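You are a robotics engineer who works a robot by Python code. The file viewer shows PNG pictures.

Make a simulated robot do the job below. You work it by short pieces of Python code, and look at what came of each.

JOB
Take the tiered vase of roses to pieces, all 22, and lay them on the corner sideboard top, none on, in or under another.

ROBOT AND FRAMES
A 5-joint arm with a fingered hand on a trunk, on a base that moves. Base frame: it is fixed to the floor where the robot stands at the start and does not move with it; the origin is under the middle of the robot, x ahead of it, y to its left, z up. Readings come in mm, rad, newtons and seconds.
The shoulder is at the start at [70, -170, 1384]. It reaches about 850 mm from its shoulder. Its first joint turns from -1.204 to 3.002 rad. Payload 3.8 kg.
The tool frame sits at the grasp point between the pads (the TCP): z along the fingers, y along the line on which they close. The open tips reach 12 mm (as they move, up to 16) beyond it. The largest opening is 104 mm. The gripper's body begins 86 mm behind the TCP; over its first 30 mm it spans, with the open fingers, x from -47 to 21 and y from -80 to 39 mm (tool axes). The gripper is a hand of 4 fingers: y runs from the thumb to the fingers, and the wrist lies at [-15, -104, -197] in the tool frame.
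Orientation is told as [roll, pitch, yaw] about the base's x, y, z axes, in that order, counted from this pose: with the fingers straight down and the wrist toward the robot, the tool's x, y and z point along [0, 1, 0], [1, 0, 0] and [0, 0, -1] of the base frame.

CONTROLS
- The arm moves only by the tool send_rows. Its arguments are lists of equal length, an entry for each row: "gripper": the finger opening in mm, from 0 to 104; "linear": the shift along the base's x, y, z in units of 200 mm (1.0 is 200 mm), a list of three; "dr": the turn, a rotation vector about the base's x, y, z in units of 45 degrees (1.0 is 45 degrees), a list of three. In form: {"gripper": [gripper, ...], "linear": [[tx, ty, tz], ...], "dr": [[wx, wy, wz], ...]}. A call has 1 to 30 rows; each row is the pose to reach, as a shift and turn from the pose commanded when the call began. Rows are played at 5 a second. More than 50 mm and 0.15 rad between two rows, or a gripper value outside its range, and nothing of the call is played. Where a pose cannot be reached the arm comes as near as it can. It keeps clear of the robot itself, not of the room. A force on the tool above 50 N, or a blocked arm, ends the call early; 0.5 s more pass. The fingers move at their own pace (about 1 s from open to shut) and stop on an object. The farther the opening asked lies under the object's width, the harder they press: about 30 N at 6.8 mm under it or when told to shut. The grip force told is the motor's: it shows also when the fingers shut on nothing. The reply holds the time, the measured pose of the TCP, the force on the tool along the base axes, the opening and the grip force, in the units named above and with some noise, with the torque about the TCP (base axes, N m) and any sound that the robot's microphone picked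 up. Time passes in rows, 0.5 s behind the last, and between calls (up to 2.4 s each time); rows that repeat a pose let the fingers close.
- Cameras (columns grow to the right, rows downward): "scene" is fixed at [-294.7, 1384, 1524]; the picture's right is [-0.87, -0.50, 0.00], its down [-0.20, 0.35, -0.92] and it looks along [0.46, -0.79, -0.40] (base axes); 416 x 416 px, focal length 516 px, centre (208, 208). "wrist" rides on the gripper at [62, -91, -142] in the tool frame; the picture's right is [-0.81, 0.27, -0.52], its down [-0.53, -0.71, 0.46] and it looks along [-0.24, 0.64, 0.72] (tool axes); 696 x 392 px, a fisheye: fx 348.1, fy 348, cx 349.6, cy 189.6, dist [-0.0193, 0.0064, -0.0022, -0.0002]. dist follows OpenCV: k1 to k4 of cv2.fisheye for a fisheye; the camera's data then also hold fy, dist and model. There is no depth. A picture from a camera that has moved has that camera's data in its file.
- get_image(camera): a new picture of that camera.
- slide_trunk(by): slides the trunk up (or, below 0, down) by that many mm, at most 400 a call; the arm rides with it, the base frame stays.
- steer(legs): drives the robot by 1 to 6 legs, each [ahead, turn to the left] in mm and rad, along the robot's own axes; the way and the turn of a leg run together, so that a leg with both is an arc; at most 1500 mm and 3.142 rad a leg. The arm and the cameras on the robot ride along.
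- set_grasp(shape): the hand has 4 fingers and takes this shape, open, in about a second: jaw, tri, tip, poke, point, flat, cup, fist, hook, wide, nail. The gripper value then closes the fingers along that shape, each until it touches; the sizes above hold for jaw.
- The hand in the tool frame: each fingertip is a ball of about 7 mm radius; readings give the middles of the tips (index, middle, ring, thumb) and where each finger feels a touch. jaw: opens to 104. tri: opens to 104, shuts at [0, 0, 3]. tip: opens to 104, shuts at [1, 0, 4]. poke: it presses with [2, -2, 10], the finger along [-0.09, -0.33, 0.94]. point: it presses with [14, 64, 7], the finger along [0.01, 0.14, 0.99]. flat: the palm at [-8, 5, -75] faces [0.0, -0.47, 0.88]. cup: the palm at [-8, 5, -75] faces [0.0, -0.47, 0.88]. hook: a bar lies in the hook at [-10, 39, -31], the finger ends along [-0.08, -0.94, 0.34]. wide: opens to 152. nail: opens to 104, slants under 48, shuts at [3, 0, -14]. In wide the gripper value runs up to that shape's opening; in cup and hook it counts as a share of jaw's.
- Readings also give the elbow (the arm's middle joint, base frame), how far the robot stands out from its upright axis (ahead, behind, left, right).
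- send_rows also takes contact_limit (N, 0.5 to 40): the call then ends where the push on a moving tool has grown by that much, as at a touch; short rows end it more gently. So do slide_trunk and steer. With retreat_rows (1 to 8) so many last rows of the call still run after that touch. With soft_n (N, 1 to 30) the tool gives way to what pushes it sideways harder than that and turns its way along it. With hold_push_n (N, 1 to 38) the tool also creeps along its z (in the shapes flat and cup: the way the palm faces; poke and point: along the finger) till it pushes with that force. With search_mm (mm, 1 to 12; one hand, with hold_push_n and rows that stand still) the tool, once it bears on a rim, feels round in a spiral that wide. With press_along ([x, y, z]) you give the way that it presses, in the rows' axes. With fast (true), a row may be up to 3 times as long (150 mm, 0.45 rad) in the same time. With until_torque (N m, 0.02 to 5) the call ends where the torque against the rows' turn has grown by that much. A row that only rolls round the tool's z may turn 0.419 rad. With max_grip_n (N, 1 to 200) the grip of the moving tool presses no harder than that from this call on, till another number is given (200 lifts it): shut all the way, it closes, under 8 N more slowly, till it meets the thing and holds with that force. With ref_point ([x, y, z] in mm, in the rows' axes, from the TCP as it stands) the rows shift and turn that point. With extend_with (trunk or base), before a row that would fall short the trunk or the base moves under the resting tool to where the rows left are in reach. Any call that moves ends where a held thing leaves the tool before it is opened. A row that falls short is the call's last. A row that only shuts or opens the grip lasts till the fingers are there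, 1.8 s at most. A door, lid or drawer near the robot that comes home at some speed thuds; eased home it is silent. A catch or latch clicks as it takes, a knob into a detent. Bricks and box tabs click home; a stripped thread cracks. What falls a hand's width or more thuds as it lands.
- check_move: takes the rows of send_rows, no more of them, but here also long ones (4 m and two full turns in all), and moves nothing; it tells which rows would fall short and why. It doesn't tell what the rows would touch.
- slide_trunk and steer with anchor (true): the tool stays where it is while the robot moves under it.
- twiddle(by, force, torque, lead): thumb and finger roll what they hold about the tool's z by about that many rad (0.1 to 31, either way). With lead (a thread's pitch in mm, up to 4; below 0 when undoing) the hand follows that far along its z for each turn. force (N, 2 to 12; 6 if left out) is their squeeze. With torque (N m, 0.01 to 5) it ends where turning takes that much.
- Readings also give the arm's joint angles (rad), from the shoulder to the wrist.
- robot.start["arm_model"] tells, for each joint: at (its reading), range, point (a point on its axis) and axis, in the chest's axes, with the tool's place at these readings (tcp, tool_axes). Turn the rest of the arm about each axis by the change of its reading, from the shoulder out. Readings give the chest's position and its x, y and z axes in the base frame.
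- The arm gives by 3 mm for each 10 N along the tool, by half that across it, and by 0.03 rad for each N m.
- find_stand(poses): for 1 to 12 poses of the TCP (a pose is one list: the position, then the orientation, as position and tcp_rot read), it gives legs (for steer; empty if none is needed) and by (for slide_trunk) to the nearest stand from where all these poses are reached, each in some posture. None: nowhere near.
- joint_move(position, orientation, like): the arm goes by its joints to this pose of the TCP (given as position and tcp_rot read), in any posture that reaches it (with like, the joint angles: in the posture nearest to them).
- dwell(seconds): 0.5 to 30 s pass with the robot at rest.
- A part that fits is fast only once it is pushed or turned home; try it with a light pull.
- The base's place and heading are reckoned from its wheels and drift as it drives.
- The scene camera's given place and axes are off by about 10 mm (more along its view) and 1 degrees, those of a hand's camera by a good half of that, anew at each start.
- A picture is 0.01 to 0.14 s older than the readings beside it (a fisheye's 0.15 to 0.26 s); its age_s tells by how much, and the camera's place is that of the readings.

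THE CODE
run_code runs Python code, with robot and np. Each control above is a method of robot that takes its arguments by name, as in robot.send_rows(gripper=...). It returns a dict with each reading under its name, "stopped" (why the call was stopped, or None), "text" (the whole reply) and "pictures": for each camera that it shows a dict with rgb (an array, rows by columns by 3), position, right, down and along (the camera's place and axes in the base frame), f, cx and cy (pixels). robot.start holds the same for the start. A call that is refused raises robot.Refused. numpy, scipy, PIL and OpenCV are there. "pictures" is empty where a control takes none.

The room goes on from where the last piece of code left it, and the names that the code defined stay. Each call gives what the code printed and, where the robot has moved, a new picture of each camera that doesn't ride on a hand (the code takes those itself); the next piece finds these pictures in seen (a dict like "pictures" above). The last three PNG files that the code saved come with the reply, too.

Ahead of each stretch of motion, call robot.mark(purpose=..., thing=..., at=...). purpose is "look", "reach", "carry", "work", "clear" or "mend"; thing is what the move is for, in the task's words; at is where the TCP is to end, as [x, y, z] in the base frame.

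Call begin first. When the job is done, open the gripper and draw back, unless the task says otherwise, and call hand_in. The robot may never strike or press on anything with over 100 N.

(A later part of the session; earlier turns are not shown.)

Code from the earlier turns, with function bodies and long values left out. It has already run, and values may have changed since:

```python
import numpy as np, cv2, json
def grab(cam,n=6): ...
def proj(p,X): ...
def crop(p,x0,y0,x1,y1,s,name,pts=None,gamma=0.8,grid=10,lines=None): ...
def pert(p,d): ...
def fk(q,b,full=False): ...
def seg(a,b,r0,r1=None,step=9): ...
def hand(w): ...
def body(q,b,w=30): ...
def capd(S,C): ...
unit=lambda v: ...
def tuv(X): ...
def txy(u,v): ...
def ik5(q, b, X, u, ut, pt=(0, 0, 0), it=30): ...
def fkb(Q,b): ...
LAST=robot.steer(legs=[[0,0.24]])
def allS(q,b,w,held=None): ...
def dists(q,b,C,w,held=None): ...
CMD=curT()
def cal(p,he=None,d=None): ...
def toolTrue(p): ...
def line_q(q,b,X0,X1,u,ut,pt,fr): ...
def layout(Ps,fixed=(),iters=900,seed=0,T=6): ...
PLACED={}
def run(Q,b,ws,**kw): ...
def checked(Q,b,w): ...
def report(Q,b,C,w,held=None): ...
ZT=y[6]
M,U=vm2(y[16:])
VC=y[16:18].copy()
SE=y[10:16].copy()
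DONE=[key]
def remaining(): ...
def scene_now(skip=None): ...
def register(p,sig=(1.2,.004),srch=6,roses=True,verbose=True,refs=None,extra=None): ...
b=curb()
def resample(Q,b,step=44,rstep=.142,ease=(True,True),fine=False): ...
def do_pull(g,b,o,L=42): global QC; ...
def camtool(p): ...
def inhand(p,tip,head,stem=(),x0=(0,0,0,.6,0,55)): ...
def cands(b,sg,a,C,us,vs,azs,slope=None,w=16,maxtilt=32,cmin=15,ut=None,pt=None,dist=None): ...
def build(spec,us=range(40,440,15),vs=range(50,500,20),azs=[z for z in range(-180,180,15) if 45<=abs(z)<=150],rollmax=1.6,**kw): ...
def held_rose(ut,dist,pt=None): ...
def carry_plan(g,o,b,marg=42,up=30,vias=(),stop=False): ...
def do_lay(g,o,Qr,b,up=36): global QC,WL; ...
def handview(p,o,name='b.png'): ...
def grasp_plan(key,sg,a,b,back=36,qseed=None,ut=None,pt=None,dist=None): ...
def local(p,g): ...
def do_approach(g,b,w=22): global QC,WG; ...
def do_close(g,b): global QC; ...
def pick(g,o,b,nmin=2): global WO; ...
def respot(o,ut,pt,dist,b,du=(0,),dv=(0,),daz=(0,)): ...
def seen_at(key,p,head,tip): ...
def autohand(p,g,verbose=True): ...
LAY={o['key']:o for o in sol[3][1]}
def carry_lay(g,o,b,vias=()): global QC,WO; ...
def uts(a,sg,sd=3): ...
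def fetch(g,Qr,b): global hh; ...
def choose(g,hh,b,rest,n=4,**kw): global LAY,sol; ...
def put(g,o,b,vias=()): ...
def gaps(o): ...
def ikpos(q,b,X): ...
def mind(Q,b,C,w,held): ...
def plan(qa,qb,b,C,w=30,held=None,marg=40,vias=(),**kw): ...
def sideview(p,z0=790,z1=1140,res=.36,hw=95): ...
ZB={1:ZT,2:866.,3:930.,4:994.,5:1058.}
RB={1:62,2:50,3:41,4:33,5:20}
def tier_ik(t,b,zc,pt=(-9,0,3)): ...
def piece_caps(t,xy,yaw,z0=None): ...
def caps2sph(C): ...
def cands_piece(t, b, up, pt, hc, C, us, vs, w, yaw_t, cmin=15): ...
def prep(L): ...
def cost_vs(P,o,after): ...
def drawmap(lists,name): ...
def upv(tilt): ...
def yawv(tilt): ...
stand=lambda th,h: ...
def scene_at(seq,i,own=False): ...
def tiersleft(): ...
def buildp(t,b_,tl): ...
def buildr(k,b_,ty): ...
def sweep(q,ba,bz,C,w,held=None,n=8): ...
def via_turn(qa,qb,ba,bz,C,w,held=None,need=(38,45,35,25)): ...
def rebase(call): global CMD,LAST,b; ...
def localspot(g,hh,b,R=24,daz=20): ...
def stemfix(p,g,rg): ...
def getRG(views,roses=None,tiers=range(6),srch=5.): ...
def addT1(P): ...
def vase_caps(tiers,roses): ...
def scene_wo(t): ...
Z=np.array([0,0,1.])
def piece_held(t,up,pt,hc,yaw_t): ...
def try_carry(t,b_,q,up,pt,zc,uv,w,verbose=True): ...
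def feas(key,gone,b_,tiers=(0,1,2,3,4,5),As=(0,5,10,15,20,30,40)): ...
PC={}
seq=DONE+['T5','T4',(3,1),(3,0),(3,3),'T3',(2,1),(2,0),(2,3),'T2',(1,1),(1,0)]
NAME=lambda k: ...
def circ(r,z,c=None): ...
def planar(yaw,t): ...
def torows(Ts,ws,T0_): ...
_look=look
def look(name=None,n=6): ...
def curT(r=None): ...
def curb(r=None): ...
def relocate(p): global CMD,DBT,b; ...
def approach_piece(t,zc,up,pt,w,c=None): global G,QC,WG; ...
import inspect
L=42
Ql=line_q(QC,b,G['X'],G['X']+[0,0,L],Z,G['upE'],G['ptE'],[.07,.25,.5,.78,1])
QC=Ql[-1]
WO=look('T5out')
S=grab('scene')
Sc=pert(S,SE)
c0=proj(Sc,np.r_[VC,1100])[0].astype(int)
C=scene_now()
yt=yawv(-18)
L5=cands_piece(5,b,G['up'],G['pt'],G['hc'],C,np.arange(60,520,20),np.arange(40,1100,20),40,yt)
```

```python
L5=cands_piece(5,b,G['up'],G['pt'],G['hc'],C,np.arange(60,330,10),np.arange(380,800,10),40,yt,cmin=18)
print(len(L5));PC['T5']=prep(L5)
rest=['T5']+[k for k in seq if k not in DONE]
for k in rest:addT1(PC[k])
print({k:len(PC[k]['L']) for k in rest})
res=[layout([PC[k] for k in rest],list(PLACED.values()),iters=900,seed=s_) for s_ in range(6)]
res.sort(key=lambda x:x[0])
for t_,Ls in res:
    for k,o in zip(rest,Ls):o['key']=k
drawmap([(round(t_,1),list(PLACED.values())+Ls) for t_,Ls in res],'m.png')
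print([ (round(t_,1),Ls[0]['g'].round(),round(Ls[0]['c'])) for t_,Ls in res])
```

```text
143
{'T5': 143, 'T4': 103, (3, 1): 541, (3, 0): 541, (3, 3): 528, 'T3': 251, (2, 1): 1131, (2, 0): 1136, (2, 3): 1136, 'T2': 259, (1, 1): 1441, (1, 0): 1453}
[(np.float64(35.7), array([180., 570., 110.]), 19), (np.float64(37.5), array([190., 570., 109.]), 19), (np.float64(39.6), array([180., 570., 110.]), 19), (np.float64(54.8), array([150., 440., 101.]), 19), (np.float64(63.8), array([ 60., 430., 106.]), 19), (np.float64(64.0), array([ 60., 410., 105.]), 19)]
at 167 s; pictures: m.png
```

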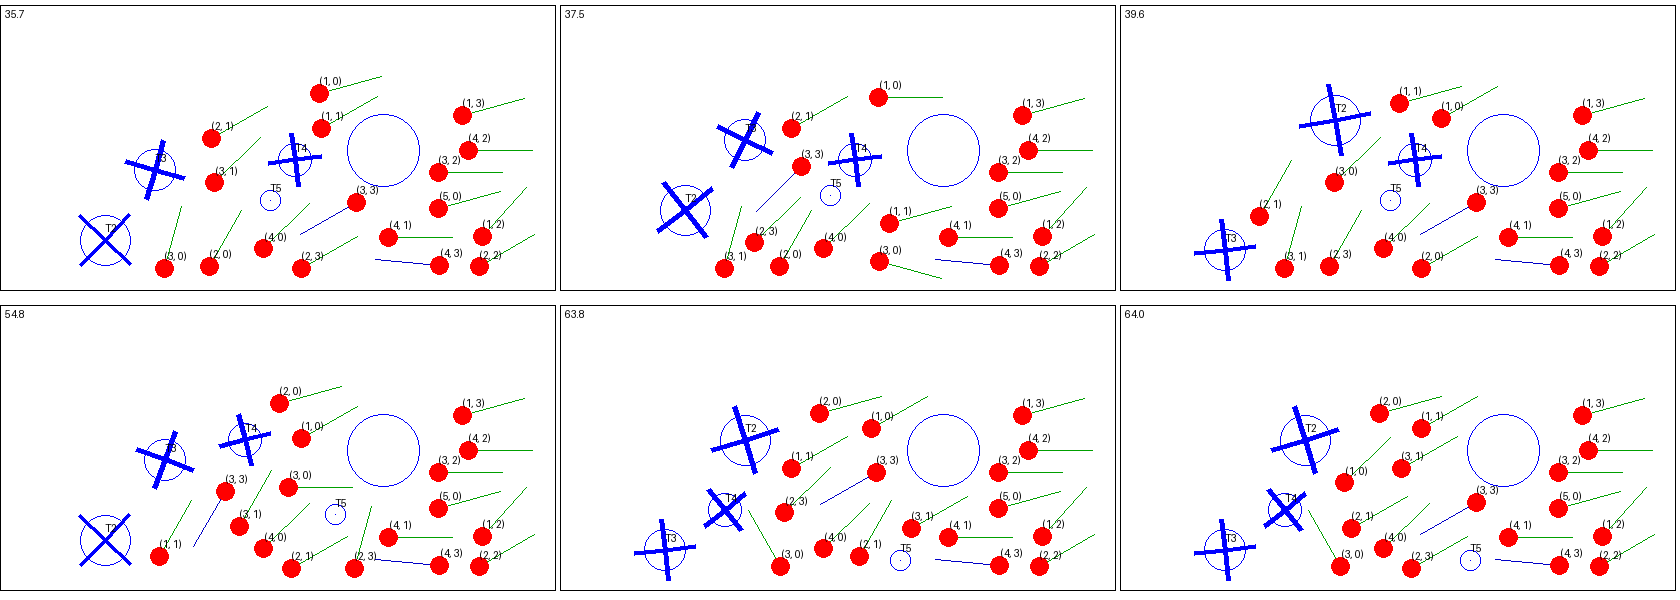

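```python
def sub(P,f):
    L=[o for o in P['L'] if f(o)];Q_=prep(L);addT1(Q_);return Q_
P5=sub(PC['T5'],lambda o:o['g'][1]>520)
P4=sub(PC['T4'],lambda o:np.linalg.norm(o['X'][:2]-VC)>250 and o['g'][0]>120)
P3=sub(PC['T3'],lambda o:o['g'][0]>120);P2=sub(PC['T2'],lambda o:o['g'][0]>120)
Ps=[{'T5':P5,'T4':P4,'T3':P3,'T2':P2}.get(k,PC[k]) for k in rest]
res=[layout(Ps,list(PLACED.values()),iters=1500,seed=s_) for s_ in range(12)]
res.sort(key=lambda x:x[0]);res=res[:6]
for t_,Ls in res:
    for k,o in zip(rest,Ls):o['key']=k
drawmap([(round(t_,1),list(PLACED.values())+Ls) for t_,Ls in res]+[('T4',PC['T4']['L']),('T3',PC['T3']['L']),('T2',PC['T2']['L'])],'m.png')
print([ (round(t_,1),Ls[0]['g'].round(),Ls[1]['g'].round()) for t_,Ls in res])
```

```text
[(np.float64(30.6), array([200., 560., 108.]), array([300., 620., 112.])), (np.float64(31.3), array([240., 660., 113.]), array([320., 600., 109.])), (np.float64(31.8), array([230., 660., 114.]), array([300., 600., 111.])), (np.float64(34.1), array([230., 600., 109.]), array([260., 680., 120.])), (np.float64(37.2), array([180., 570., 110.]), array([300., 620., 112.])), (np.float64(39.4), array([170., 740., 124.]), array([260., 680., 120.]))]
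at 167 s; pictures: m.png
```

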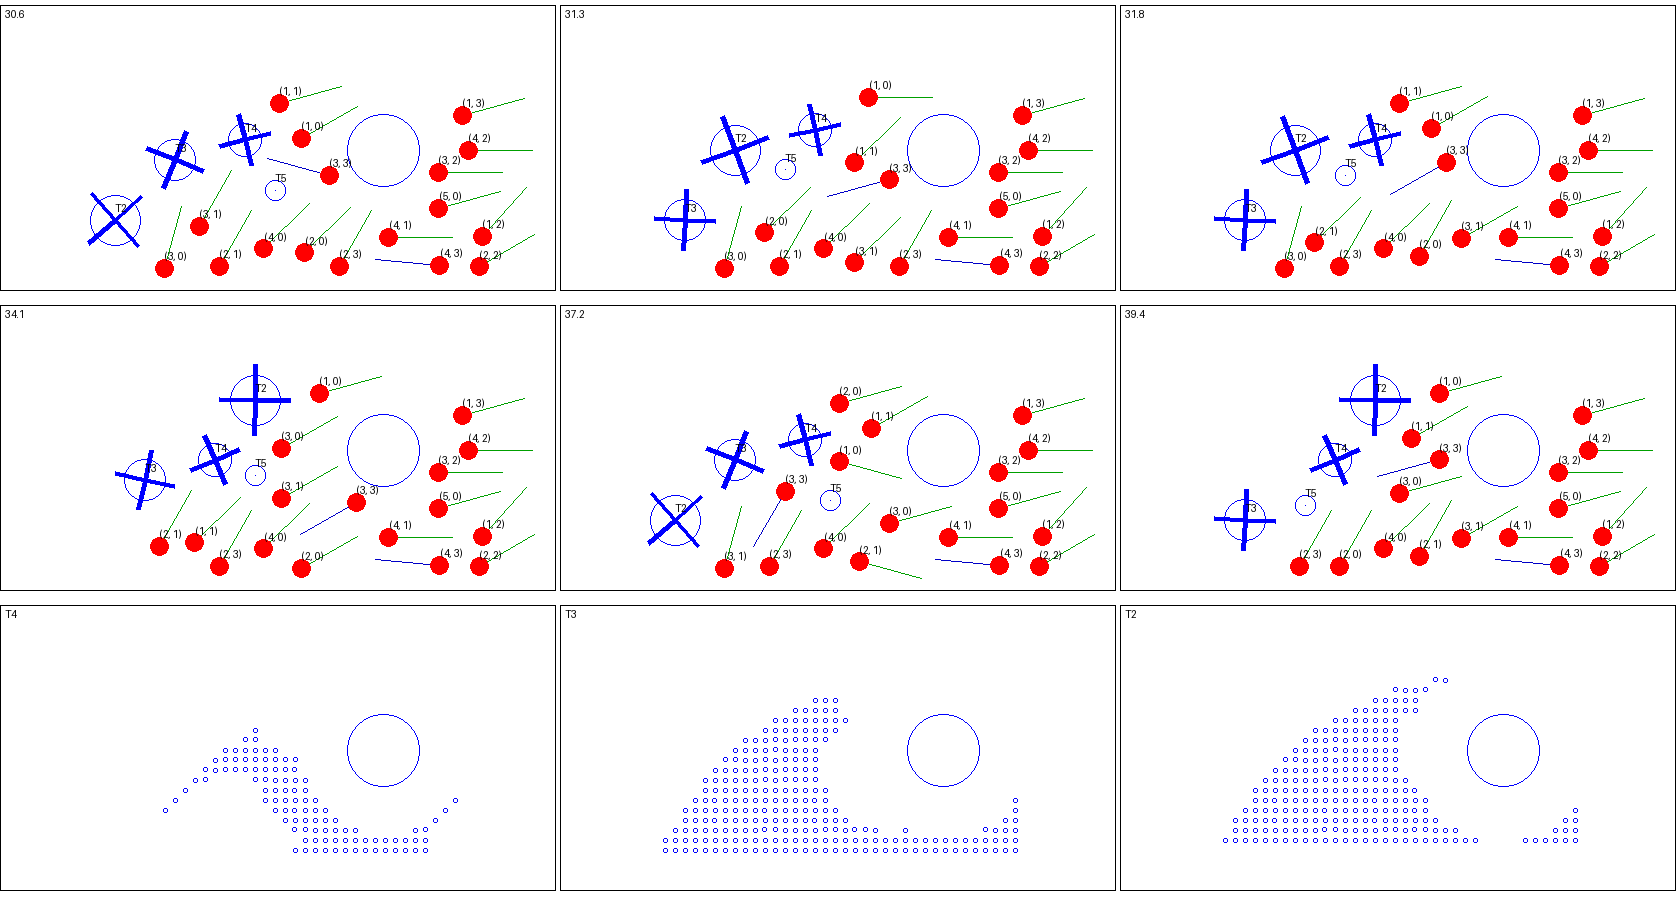

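```python
for k,o in zip(rest,res[0][1]):LAY[k]=o
def piece_carry(o,b,w,yt,pre=45,stop=4,qa=None,marg=40,vias=()):
    t=G['t'];C=scene_now();held=piece_held(t,G['up'],G['pt'],G['hc'],yt)
    qf,e=ik5(o['q'],b,o['X'],Z,G['upE'],G['ptE']);assert e<.3
    Qd=line_q(qf,b,o['X'],o['X']+[0,0,pre],Z,G['upE'],G['ptE'],np.linspace(stop/pre,1,4))[::-1]
    Q=plan(QC if qa is None else qa,Qd[0],b,C,w,held,marg,vias,tilt=(G['upE'],250))
    R=fkb(Q,b)[0];tl=np.degrees(np.arccos((R@G['upE'])[:,2].clip(-1,1)));print('max tilt',tl.max().round(1))
    # even spacing in the TCP's way before the spline
    A=np.vstack([Q,Qd[1:]]);p=fkb(A,b)[1];s_=np.r_[0,np.cumsum(np.linalg.norm(np.diff(p,axis=0),axis=1)+60*np.linalg.norm(np.diff(A,axis=0),axis=1))]
    A=np.array([np.interp(np.linspace(0,s_[-1],40),s_,A[:,j]) for j in range(5)]).T
    Qr=resample(A,b,step=40,fine=False);m=report(Qr,b,C,w,held)
    print(np.c_[tuv(fkb(Qr,b)[1]),fkb(Qr,b)[1][:,2]-ZT].round().astype(int).tolist())
    return Qr,m,qf
o=LAY['T5'];print(o['g'],o['q'],o['c'])
Qr,m,qf=piece_carry(o,b,36,yt);print(checked(Qr,b,28))
```

```text
[200.    560.    107.584] [ 0.145  0.006  1.141 -0.496 -0.441] 18.723271671563225
routes [(286, -17), (8, 25), (8, 25), (8, 24), (410, -40)]
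max tilt 0.1
n 15 obj [38, 40, 46, 39, 40, 39, 41, 52, 57, 43, 39, 45, 40, 33, 33] min obj/table/wall/self [ 33.  -2. 132.  24.]
[[266, 357, 323], [239, 383, 329], [212, 409, 331], [188, 434, 329], [167, 460, 321], [154, 489, 301], [152, 512, 273], [157, 529, 239], [164, 542, 205], [171, 552, 170], [180, 559, 134], [189, 561, 98], [198, 561, 61], [198, 561, 35], [198, 561, 25]]
True
at 167 s; pictures: scene
```

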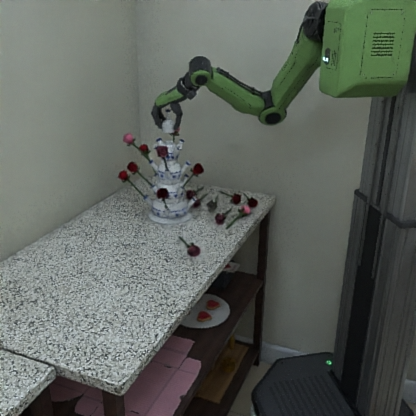

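```python
robot.mark(purpose='carry',thing='finial (top piece of the vase)',at=fk(qf,b)[:3,3].round().tolist())
run(Qr,b,28);QC=Qr[-1];print(LAST['touch'])
WD=look('T5down');WD['d']=WO['d'].copy();register(WD)
Tt=toolTrue(WD);P_=Tt[:3,:3]@G['pt']+Tt[:3,3];print('true pt',tuv(P_),P_[2]-ZT-G['hc'],np.degrees(np.arccos((Tt[:3,:3]@G['up'])[2])))
crop(cal(WD),200,160,440,360,5,'a.png',gamma=.8,grid=20,lines=[circ(18,ZT,P_[:2]),circ(18,P_[2]-G['hc'],P_[:2])])
```

```text
pos [515.7, 236.2, 824.1] err [-1.4 -2.1 -2. ] [ 0.001 -0.003  0.002] F [0.2, -0.1, -0.3] w 35.9 8.2 chest 1443.1 t 170.0
['touch: [[3.9, 19.2, 2.7], [-10.5, 21.0, 4.5], -, [-2.3, -21.3, 2.7]]', "joints allow a turn about the tool's z of: [0.0, 0.0]"]
[[3.9, 19.2, 2.7], [-10.5, 21.0, 4.5], None, [-2.3, -21.3, 2.7]]
reg d [0.9 0.9 0.6] [ 0.001 -0.001 -0.   ] table 526 0.16 {}
true pt [[201.249 559.163]] 3.5122401339613134 0.28464389742103335
at 170 s; pictures: scene, a.png
```

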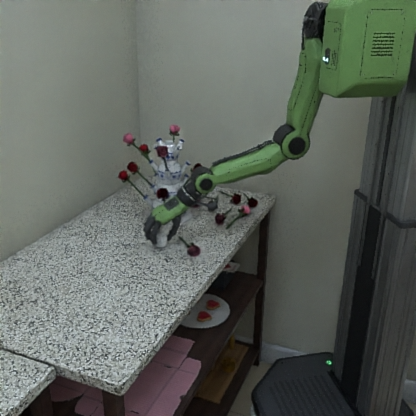

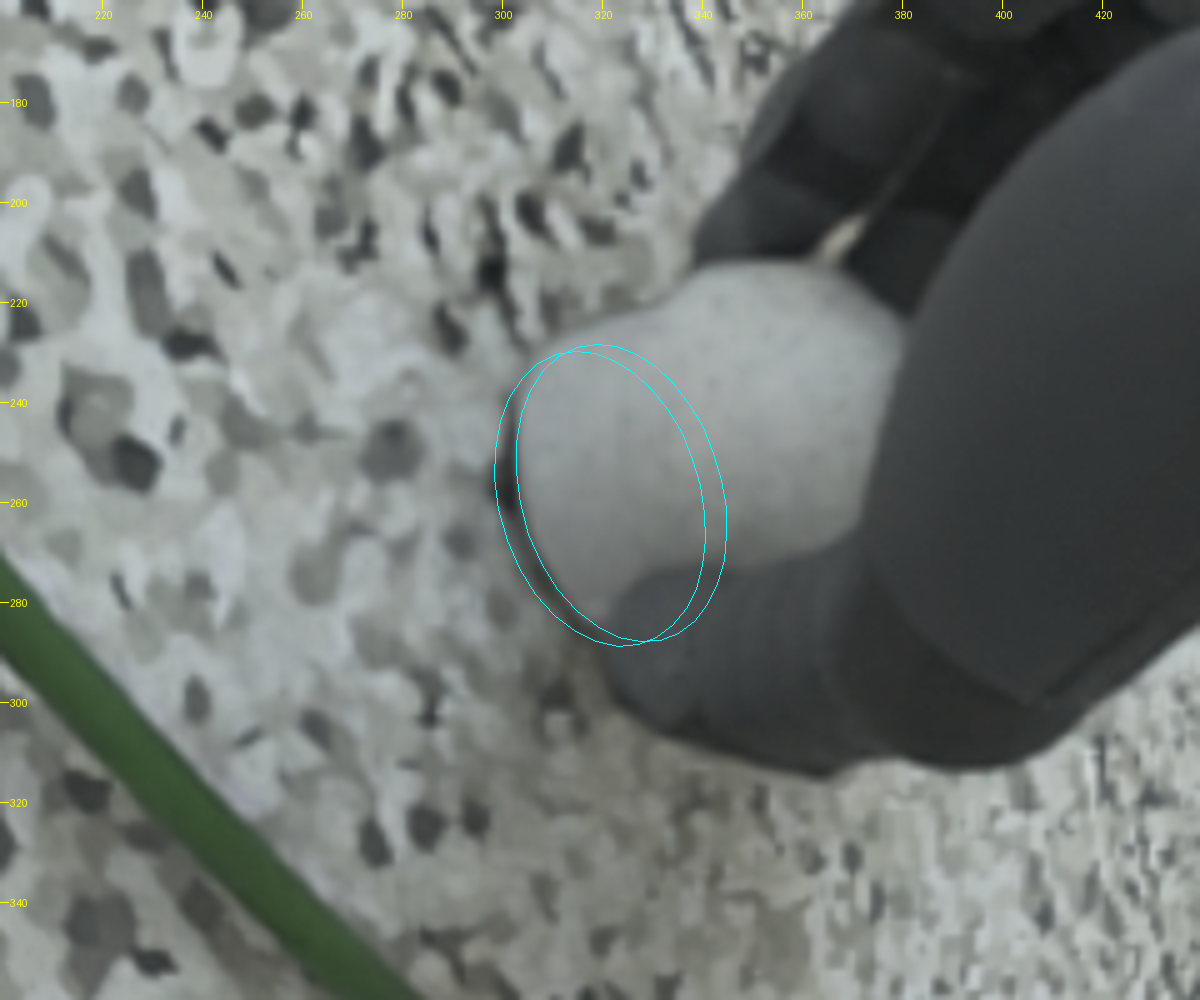

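```python
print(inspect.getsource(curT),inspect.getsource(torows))
X0=CMD[:3,:3]@G['ptE']+CMD[:3,3]
Qd=line_q(QC,b,X0,X0-[0,0,5.5],Z,G['upE'],G['ptE'],[.45,.75,1])
run(Qd,b,28,contact_limit=2.5);print(LAST['text'])
```

```text
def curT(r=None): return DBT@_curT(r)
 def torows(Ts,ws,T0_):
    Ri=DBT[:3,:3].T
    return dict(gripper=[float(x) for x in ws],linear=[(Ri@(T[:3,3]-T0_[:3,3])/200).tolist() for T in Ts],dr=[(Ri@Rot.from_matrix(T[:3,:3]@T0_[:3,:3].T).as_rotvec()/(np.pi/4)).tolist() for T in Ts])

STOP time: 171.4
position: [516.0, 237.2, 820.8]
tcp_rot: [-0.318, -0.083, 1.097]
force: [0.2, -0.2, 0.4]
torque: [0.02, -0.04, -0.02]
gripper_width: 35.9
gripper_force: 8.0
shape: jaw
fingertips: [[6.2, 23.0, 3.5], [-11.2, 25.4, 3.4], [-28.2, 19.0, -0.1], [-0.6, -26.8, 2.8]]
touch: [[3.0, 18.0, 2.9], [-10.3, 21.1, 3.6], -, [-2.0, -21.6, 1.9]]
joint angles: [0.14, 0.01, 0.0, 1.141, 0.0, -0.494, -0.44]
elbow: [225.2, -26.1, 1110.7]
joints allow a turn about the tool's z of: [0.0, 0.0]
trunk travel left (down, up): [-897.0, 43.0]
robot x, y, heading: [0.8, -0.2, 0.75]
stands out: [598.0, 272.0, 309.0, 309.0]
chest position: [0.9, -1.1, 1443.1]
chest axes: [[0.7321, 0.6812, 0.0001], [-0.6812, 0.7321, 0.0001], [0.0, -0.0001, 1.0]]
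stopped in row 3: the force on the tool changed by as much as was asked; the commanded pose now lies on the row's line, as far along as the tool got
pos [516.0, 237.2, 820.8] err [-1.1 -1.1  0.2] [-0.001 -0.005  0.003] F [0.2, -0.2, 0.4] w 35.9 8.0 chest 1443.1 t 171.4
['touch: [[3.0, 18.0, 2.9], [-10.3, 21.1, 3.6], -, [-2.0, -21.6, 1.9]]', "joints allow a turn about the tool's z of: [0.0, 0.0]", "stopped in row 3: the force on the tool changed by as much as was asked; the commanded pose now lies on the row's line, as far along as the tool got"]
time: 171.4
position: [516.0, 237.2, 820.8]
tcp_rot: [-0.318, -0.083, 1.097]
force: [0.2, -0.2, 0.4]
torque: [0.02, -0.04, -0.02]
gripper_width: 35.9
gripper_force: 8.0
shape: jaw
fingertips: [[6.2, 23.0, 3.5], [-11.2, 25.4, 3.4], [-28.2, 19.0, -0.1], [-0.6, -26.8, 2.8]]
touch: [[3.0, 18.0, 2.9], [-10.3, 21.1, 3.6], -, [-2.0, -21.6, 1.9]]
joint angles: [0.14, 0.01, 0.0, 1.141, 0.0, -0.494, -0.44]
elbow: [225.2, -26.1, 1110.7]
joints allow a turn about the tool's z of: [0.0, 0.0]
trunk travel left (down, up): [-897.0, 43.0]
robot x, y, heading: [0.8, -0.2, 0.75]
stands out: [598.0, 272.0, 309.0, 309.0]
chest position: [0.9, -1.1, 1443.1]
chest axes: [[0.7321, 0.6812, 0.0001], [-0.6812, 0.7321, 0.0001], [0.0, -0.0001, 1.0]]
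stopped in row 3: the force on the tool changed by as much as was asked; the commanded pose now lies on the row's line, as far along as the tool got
at 171 s; pictures: scene
```

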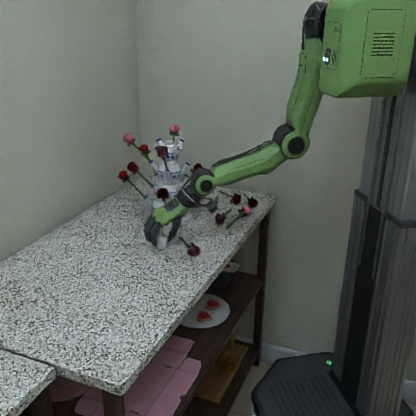

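```python
def fixcmd(Qd,qprev,zprev):
    # after a stop by touch: the commanded pose lies on the way down, as far as the tool got
    global CMD,QC
    Tp=fk(qprev,b);dz=zprev-LAST['position'][2];X0=Tp[:3,:3]@G['ptE']+Tp[:3,3]
    QC=ik5(qprev,b,X0-[0,0,dz],Z,G['upE'],G['ptE'])[0];CMD=fk(QC,b)
fixcmd(Qd,Qr[-1],824.1)
o=dict(LAY['T5']);o['X']=np.r_[P_[:2],ZT+G['hc']];o['caps']=piece_caps(5,P_[:2],0);o['rs']=caps2sph(o['caps']);PLACED['T5']=o
X0=CMD[:3,:3]@G['ptE']+CMD[:3,3]
Qu=line_q(QC,b,X0,X0+[0,0,68],Z,G['upE'],G['ptE'],[0,.08,.3,.65,1]);report(Qu,b,scene_now(),58);print(checked(Qu,b,58))
print([dists(q,b,o['caps'],58)[1][0].round() for q in Qu])
```

```text
n 5 obj [8, 8, 10, 20, 24] min obj/table/wall/self [  8.   9. 235.  27.]
True
[np.float64(8.0), np.float64(8.0), np.float64(10.0), np.float64(20.0), np.float64(24.0)]
at 171 s; pictures: scene
```

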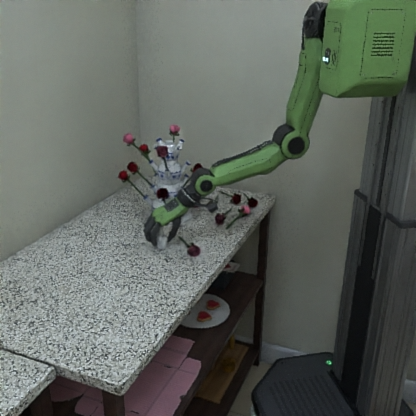

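```python
robot.mark(purpose='clear',thing='finial (top piece of the vase)',at=fk(Qu[-1],b)[:3,3].round().tolist())
run(Qu,b,[56,58,60,60,60]);QC=Qu[-1]
WL=look('T5laid');WL['d']=WD['d'].copy();register(WL)
crop(cal(WL),0,0,696,392,2,'l.png',gamma=.7,grid=20,lines=[circ(18,ZT,P_[:2]),circ(8,ZT+66,P_[:2])])
print(tier_ik(4,b,1040))
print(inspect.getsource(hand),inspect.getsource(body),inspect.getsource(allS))
```

```text
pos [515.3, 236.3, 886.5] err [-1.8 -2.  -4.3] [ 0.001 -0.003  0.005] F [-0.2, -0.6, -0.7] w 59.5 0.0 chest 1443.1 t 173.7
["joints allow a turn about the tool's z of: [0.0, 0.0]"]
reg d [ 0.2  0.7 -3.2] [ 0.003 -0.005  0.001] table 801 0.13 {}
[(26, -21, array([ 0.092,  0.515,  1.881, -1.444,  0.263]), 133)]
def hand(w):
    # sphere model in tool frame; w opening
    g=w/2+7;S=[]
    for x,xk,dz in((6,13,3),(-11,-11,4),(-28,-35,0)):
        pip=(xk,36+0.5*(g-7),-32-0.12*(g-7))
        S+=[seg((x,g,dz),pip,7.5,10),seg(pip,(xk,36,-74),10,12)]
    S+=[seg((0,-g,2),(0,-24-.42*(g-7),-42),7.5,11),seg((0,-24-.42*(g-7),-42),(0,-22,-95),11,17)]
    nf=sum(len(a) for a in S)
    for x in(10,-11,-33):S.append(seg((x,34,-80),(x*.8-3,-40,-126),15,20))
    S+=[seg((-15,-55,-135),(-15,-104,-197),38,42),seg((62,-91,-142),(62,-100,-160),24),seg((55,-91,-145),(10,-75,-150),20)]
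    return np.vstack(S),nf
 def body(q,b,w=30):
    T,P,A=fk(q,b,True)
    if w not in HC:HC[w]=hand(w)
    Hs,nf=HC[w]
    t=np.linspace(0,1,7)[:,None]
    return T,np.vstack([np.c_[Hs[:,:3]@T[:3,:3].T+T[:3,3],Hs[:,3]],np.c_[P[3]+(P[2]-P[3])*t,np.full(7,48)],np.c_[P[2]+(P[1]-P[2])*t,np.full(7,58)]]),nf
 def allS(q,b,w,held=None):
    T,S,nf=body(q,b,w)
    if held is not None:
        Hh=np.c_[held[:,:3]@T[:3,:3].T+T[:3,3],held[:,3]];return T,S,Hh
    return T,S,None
at 174 s; pictures: scene, l.png
```

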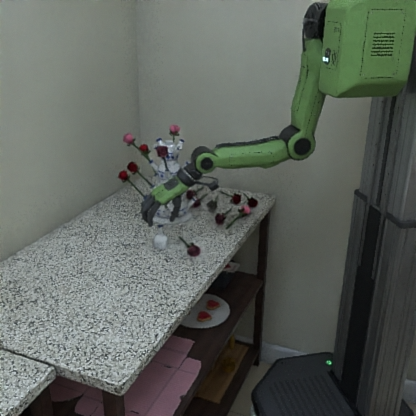

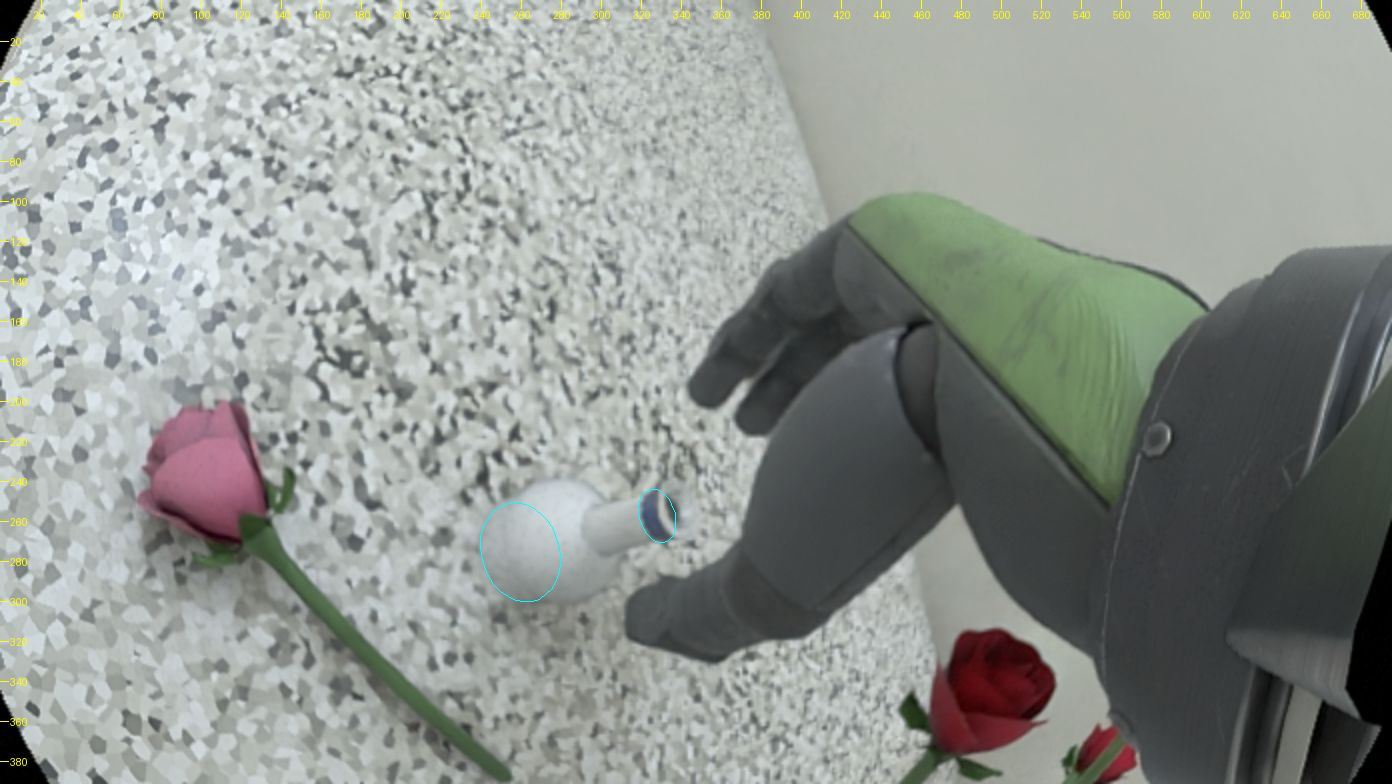

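```python
def resync(dz):
    global CMD,QC
    T=CMD.copy();T[2,3]+=dz;QC=ik5(QC,b,T[:3,3],T[:3,2],np.array([0,0,1.]),(0,0,0))[0];CMD=T
resync(-2.3)
for t in(4,3,2):print(t,[(np.linalg.norm(M[t,k][:2]-VC).round(1),(M[t,k][2]-ZB[t]).round(1),np.degrees(np.arctan2(*(M[t,k][:2]-VC)[::-1])).round(1),np.degrees(np.arccos(U[t,k][2])).round(1)) for k in range(4)])
RT={1:48,2:38,3:29,4:21}
def prof(t):
    r=RB[t];rt=RT[t];return np.array([(0,r-6),(10,r-2),(24,r),(32,r-.6),(48,(r+rt)/2+1),(64,rt)])
PP=cal(WO)
ln=[circ(r,ZB[t]+h,VC) for t in(4,) for h,r in prof(t)]+[np.array([M[4,k],M[4,k]-45*U[4,k]]) for k in range(4)]
crop(PP,160,170,340,380,5,'a.png',gamma=1.2,grid=20,lines=ln)
crop(PP,160,170,340,380,5,'b.png',gamma=1.5,grid=20)
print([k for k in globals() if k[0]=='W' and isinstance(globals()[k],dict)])
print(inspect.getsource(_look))
```

```text
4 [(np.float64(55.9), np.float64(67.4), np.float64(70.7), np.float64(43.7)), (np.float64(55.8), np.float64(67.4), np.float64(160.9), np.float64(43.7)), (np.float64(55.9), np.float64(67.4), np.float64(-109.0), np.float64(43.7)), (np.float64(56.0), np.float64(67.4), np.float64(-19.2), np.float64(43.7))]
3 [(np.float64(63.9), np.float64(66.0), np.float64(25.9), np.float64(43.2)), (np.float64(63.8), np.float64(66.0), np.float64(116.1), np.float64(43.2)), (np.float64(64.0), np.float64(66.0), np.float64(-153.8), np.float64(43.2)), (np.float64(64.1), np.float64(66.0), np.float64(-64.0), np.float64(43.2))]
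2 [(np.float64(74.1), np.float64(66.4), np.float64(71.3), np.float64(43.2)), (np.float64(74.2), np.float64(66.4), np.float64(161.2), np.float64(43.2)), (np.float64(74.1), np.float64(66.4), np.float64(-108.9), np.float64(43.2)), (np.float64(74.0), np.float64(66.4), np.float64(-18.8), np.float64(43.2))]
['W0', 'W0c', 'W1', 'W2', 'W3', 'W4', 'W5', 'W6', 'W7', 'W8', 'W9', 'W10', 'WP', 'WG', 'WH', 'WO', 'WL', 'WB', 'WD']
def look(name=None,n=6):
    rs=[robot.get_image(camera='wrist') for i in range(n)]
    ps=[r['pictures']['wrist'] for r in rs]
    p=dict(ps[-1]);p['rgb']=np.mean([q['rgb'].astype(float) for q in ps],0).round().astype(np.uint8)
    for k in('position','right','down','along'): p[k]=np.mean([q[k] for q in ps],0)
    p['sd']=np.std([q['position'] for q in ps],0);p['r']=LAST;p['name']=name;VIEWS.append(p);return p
at 174 s; pictures: a.png, b.png
```

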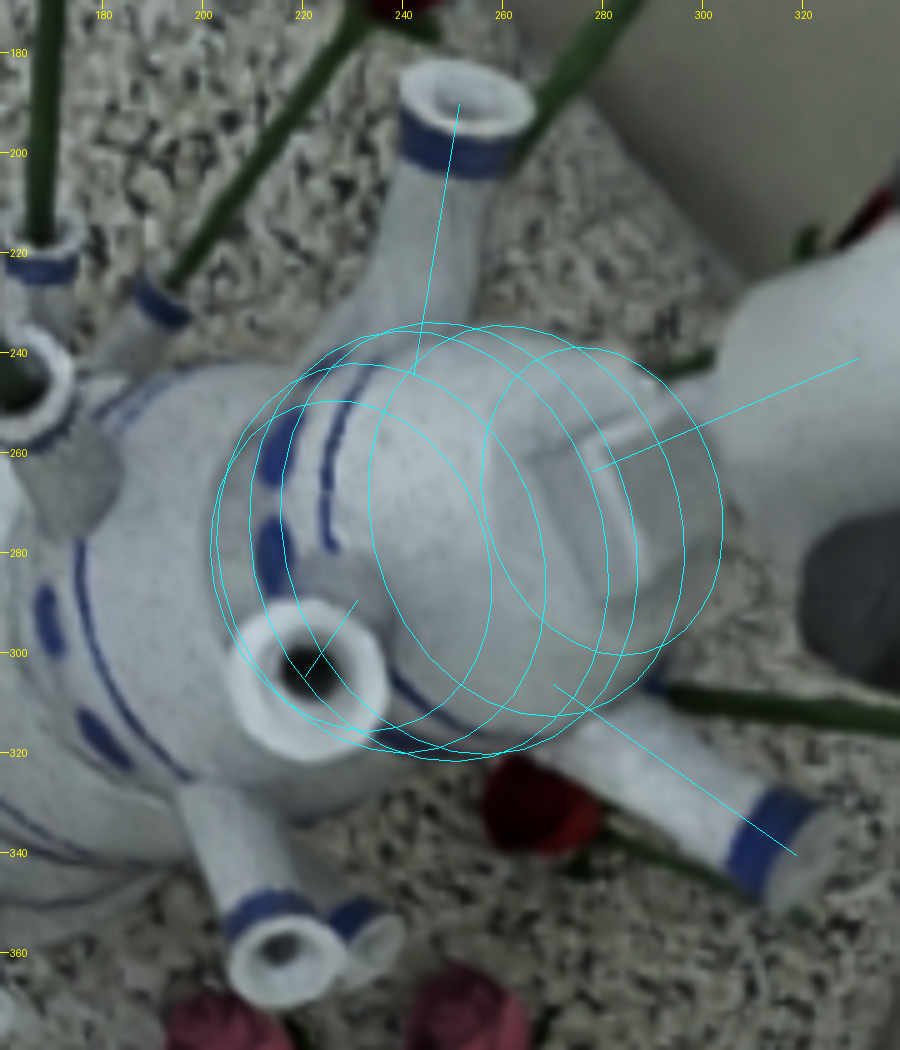

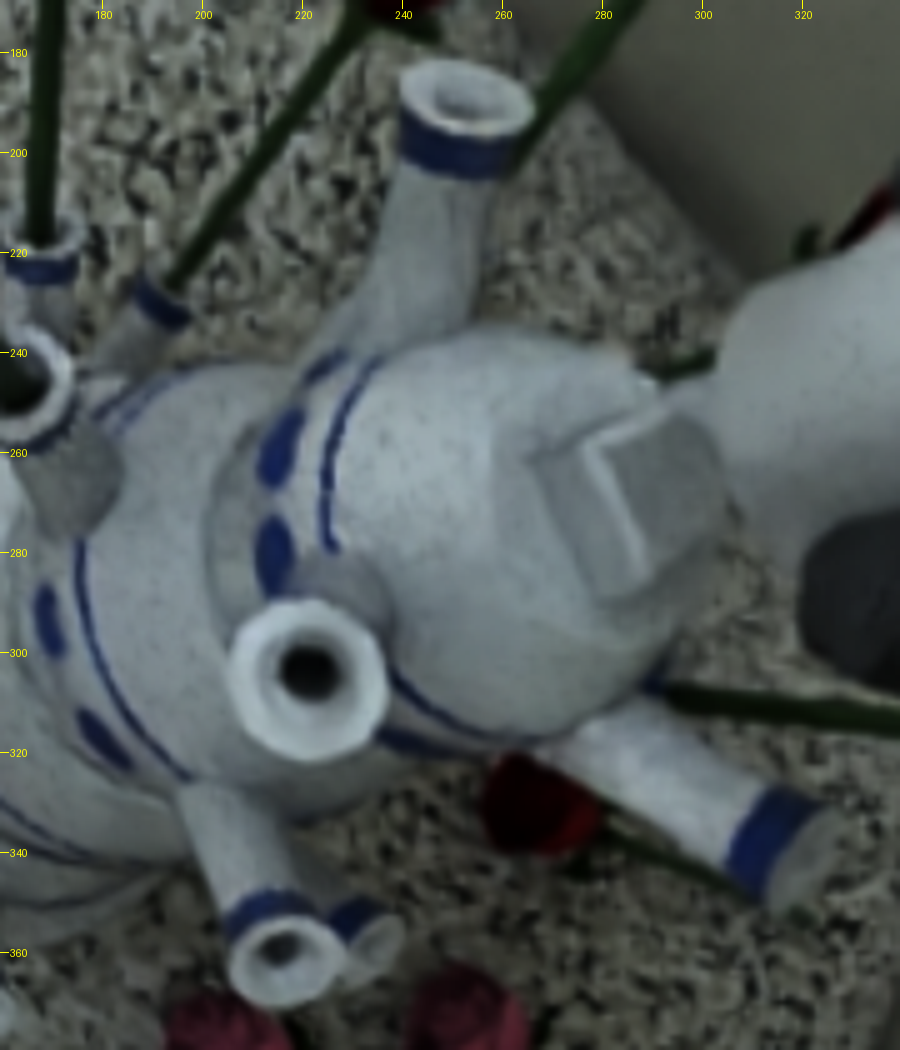

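```python
from scipy.optimize import minimize
def fingS(x,xk,dz,y):
    pip=np.array([xk,36+0.5*(y-7),-32-0.12*(y-7)]);return np.vstack([seg((x,y,dz),pip,7.5,10),seg(pip,(xk,36,-74),10,12)])
def thumbS(y):
    m=(0,-24-.42*(y-7),-42);return np.vstack([seg((0,-y,2),m,7.5,11),seg(m,(0,-22,-95),11,17)])
FG=[(6,13,3),(-11,-11,4),(-28,-35,0)]
def rprof(t,h):
    P=prof(t);return np.interp(h,P[:,0],P[:,1])
def bodyd(t,P):
    pr=prof(t);hs=np.linspace(0,64,33);rs=np.interp(hs,pr[:,0],pr[:,1]);rho=np.linalg.norm(P[:,:2]-VC,axis=1);h=P[:,2]-ZB[t]
    d=np.hypot(rho[:,None]-rs,h[:,None]-hs);i=d.argmin(1);sg=np.where((h<64)&(rho<np.interp(h,hs,rs)),-1,1);return d.min(1)*sg,hs[i]
def spoutC(t):
    C=[]
    for k in range(4):
        e=np.r_[unit(M[t,k][:2]-VC),0];u=e*np.sin(.66)+Z*np.cos(.66);C.append([*(M[t,k]-3*u),*(M[t,k]-50*u),8.3])
    return np.array(C)
def closeon(t,T,nf):
    ys=np.linspace(64,10,109);out=[]
    for f in FG[:nf]+[None]:
        P=np.c_[np.full(109,f[0]),ys,np.full(109,f[2])] if f else np.c_[0*ys,-ys,0*ys+2]
        W=P@T[:3,:3].T+T[:3,3];d,h=bodyd(t,W);i=np.argmax(d<7) if (d<7).any() else 108
        y=ys[i] if i==0 or d[i]>=7 else ys[i-1]+(ys[i]-ys[i-1])*(d[i-1]-7)/(d[i-1]-d[i]);out.append((y,h[i],W[i]))
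    return out
def evalgrasp(t,T,nf,extra=7):
    c=closeon(t,T,nf);SC=spoutC(t);tw=lambda S:np.c_[S[:,:3]@T[:3,:3].T+T[:3,3],S[:,3]]
    Sc=[fingS(*f,x[0]) for f,x in zip(FG[:nf],c)]+[thumbS(c[-1][0])];yo=max(x[0] for x in c)+extra
    So=tw(np.vstack([fingS(*f,yo) for f in FG[:nf]]+[thumbS(yo)]))
    dc=[capd(tw(S),SC).min() for S in Sc];do=min(capd(So+[0,0,dz,0],SC).min() for dz in(0,8,16,24,32))
    return dict(y=np.round([x[0] for x in c],1),h=[x[1] for x in c],dc=np.round(dc,1),do=round(do,1),w=2*(yo-7))
def graspq(t,b,h,px,az,q0_,py=0):
    e=np.array([np.cos(np.radians(az[0])),np.sin(np.radians(az[0])),0])*np.cos(np.radians(az[1]))+Z*np.sin(np.radians(az[1]))
    return ik5(q0_,b,np.r_[VC,ZB[t]+h],e,np.array([0,1.,0]),(px,py,3))
q4=tier_ik(4,b,1040)[0][2]
for nf in(2,3):
  for h in(26,32,38,44,50,55):
    best=[]
    for px in(np.arange(-8,5,2) if nf==2 else np.arange(-16,-3,2)):
      for az in np.arange(14,42,3):
        q,e=graspq(4,b,h,px,(az,0),q4);T=fk(q,b);r=evalgrasp(4,T,nf);best.append((min(r['dc'].min(),r['do']),px,az,np.degrees(np.arcsin(T[2,0])).round(),r))
    print(nf,h,*max(best,key=lambda x:x[0]))
```

```text
2 26 0.5 2 20 -18.0 {'y': array([39.8, 37.5, 39.7]), 'h': [np.float64(24.0), np.float64(28.0), np.float64(28.0)], 'dc': array([1.6, 0.5, 2.2]), 'do': np.float64(2.3), 'w': np.float64(79.55745959615604)}
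2 32 0.5 -2 20 -18.0 {'y': array([38.8, 38.1, 39.3]), 'h': [np.float64(30.0), np.float64(32.0), np.float64(32.0)], 'dc': array([1.6, 1.9, 0.5]), 'do': np.float64(1.1), 'w': np.float64(78.65921229765043)}
2 38 1.0 -2 23 -20.0 {'y': array([38. , 36.4, 37.9]), 'h': [np.float64(34.0), np.float64(38.0), np.float64(36.0)], 'dc': array([1. , 2.2, 3.7]), 'do': np.float64(2.9), 'w': np.float64(75.99108344962401)}
2 44 2.1 -2 23 -20.0 {'y': array([36.3, 34.7, 36.2]), 'h': [np.float64(40.0), np.float64(44.0), np.float64(42.0)], 'dc': array([2.8, 2.1, 5.9]), 'do': np.float64(5.4), 'w': np.float64(72.64599354563406)}
2 50 3.2 -2 23 -21.0 {'y': array([34.6, 32.6, 34.6]), 'h': [np.float64(46.0), np.float64(50.0), np.float64(48.0)], 'dc': array([3.6, 3.2, 8.2]), 'do': np.float64(5.9), 'w': np.float64(69.29488957971837)}
2 55 5.1 -2 23 -21.0 {'y': array([32.9, 30.3, 32.4]), 'h': [np.float64(50.0), np.float64(54.0), np.float64(52.0)], 'dc': array([ 5.2,  5.1, 10.2]), 'do': np.float64(6.9), 'w': np.float64(65.8934912193439)}
3 26 -6.8 -8 20 -17.0 {'y': array([37.4, 39.7, 34.3, 39.2]), 'h': [np.float64(22.0), np.float64(26.0), np.float64(32.0), np.float64(24.0)], 'dc': array([-4.6,  7.9, -6.2, -6.8]), 'do': np.float64(-6.5), 'w': np.float64(79.4499319418251)}
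3 32 -6.4 -10 23 -19.0 {'y': array([36.8, 39.4, 33.6, 38.3]), 'h': [np.float64(26.0), np.float64(30.0), np.float64(38.0), np.float64(30.0)], 'dc': array([-6.4,  9.8, -5.2, -5.9]), 'do': np.float64(-5.3), 'w': np.float64(78.78860876353953)}
3 38 -5.1 -8 26 -21.0 {'y': array([37.1, 37.8, 30.6, 37.7]), 'h': [np.float64(32.0), np.float64(36.0), np.float64(46.0), np.float64(34.0)], 'dc': array([-4.9,  9. , -5.1, -0.9]), 'do': np.float64(-2.4), 'w': np.float64(75.6741000968713)}
3 44 -3.5 -10 23 -19.0 {'y': array([34.6, 36.5, 29.5, 35.7]), 'h': [np.float64(36.0), np.float64(42.0), np.float64(50.0), np.float64(40.0)], 'dc': array([-3.5,  8.9, -3.4, -1.6]), 'do': np.float64(-1.0), 'w': np.float64(72.97943755217719)}
3 50 -1.1 -10 20 -18.0 {'y': array([32.6, 34.8, 26.5, 33.9]), 'h': [np.float64(44.0), np.float64(48.0), np.float64(56.0), np.float64(46.0)], 'dc': array([-0.1,  8. , -0.8, -0.9]), 'do': np.float64(-1.1), 'w': np.float64(69.69029837480782)}
3 55 0.5 -4 26 -22.0 {'y': array([32.9, 31.1, 17.5, 32.6]), 'h': [np.float64(48.0), np.float64(54.0), np.float64(64.0), np.float64(52.0)], 'dc': array([0.5, 8.1, 6.7, 9.5]), 'do': np.float64(0.9), 'w': np.float64(65.86832593491783)}
at 174 s; pictures: none, as the robot has not moved
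```

```python
def bestgrasp(t,b,h,nf,q0_,az0,pitches=(-16,-8,0,8,16),pxs=(-6,-4,-2,0,2),extra=7):
    for pi_ in pitches:
        best=[]
        for px in pxs:
            for az in az0+np.arange(-12,13,2):
                q,e=graspq(t,b,h,px,(az,pi_),q0_)
                if e>.3:continue
                T=fk(q,b);r=evalgrasp(t,T,nf,extra);best.append((min(r['dc'].min(),r['do']),px,az,np.degrees(np.arcsin(T[2,0])).round(),r['y'],np.array(r['h']),r['dc'],r['do'],round(r['w'])))
        if best:print(h,pi_,*max(best,key=lambda x:x[0]))
for h in(40,46,50):bestgrasp(4,b,h,2,q4,25)
```

```text
40 -16 3.3 -4 19 -22.0 [41.6 40.  35.9] [24. 30. 48.] [4.7 3.7 3.3] 3.9 83
40 -8 1.9 -4 19 -21.0 [39.2 38.  36.2] [30. 34. 42.] [4.1 2.2 1.9] 2.3 78
40 0 2.0 -2 23 -20.0 [37.4 35.8 37.3] [36. 40. 38.] [2.2 2.  4.5] 4.0 75
40 8 2.6 -4 21 -14.0 [35.4 35.6 39.1] [40. 44. 32.] [3.8 2.6 2.9] 3.8 78
40 16 4.4 -4 23 -8.0 [34.7 35.4 40.9] [46. 48. 28.] [4.5 4.4 6.8] 8.9 82
46 -16 3.9 -6 19 -22.0 [40.8 39.4 33.4] [30. 34. 52.] [5.8 3.9 4.2] 5.0 82
46 -8 3.1 -6 21 -21.0 [37.8 36.9 34.5] [34. 40. 48.] [3.1 4.4 3.1] 3.6 76
46 0 2.9 -4 21 -19.0 [35.4 34.7 35.7] [42. 46. 44.] [3.5 2.9 4.1] 4.5 71
46 8 3.6 -4 21 -15.0 [33.8 33.8 37.3] [46. 48. 40.] [5.4 3.6 4.1] 5.1 75
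46 16 5.7 0 29 -14.0 [33.4 31.7 39.8] [52. 54. 34.] [ 6.   5.7 10.3] 8.1 80
50 -16 4.4 -6 21 -23.0 [40.3 38.1 31.8] [32. 38. 54.] [4.6 4.4 6.6] 7.0 81
50 -8 3.3 -6 19 -21.0 [36.4 35.7 32.9] [40. 44. 50.] [4.9 3.3 4. ] 4.6 73
50 0 3.7 -4 21 -19.0 [34.3 33.4 34.6] [44. 48. 48.] [4.  3.7 5.4] 5.9 69
50 8 4.9 -4 21 -15.0 [32.4 32.1 36.2] [50. 52. 44.] [6.4 4.9 4.9] 6.1 72
50 16 7.2 0 29 -14.0 [31.8 30.  38.6] [54. 58. 38.] [ 7.5  7.2 10. ] 9.7 77
at 174 s; pictures: none, as the robot has not moved
```

```python
q4g,e=graspq(4,b,46,-3,(22,0),q4);T4g=fk(q4g,b);print(evalgrasp(4,T4g,2))
robot.mark(purpose='reach',thing='top tier of the vase',at=T4g[:3,3].round().tolist())
LAST=robot.set_grasp(shape='tri');print(LAST['text']);WCUR=104
p=look('tri');crop(cal(p,None,np.zeros(6)),0,0,696,392,2,'a.png',gamma=.7,grid=20)
```

```text
{'y': array([35.6, 34.4, 35.7]), 'h': [np.float64(42.0), np.float64(46.0), np.float64(44.0)], 'dc': array([3.2, 2.6, 5.4]), 'do': np.float64(5.8), 'w': np.float64(71.37629576250573)}
time: 174.6
position: [515.8, 236.4, 886.3]
tcp_rot: [-0.315, -0.084, 1.098]
force: [-0.5, 0.2, -0.1]
torque: [0.0, 0.03, 0.0]
gripper_width: 97.6
gripper_force: 0.1
shape: tri
fingertips: [[9.0, 57.9, 3.2], [-8.0, 57.9, 3.6], [-24.3, -8.1, -49.7], [0.1, -58.9, 2.2]]
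joint angles: [0.082, 0.01, 0.0, 1.456, 0.0, -0.752, -0.438]
elbow: [210.1, -40.2, 1107.2]
trunk travel left (down, up): [-897.0, 43.0]
robot x, y, heading: [0.8, -0.2, 0.75]
stands out: [612.0, 272.0, 309.0, 309.0]
chest position: [1.0, -1.1, 1443.1]
chest axes: [[0.7321, 0.6812, 0.0], [-0.6812, 0.7321, 0.0001], [0.0001, -0.0001, 1.0]]
at 175 s; pictures: scene, a.png
```

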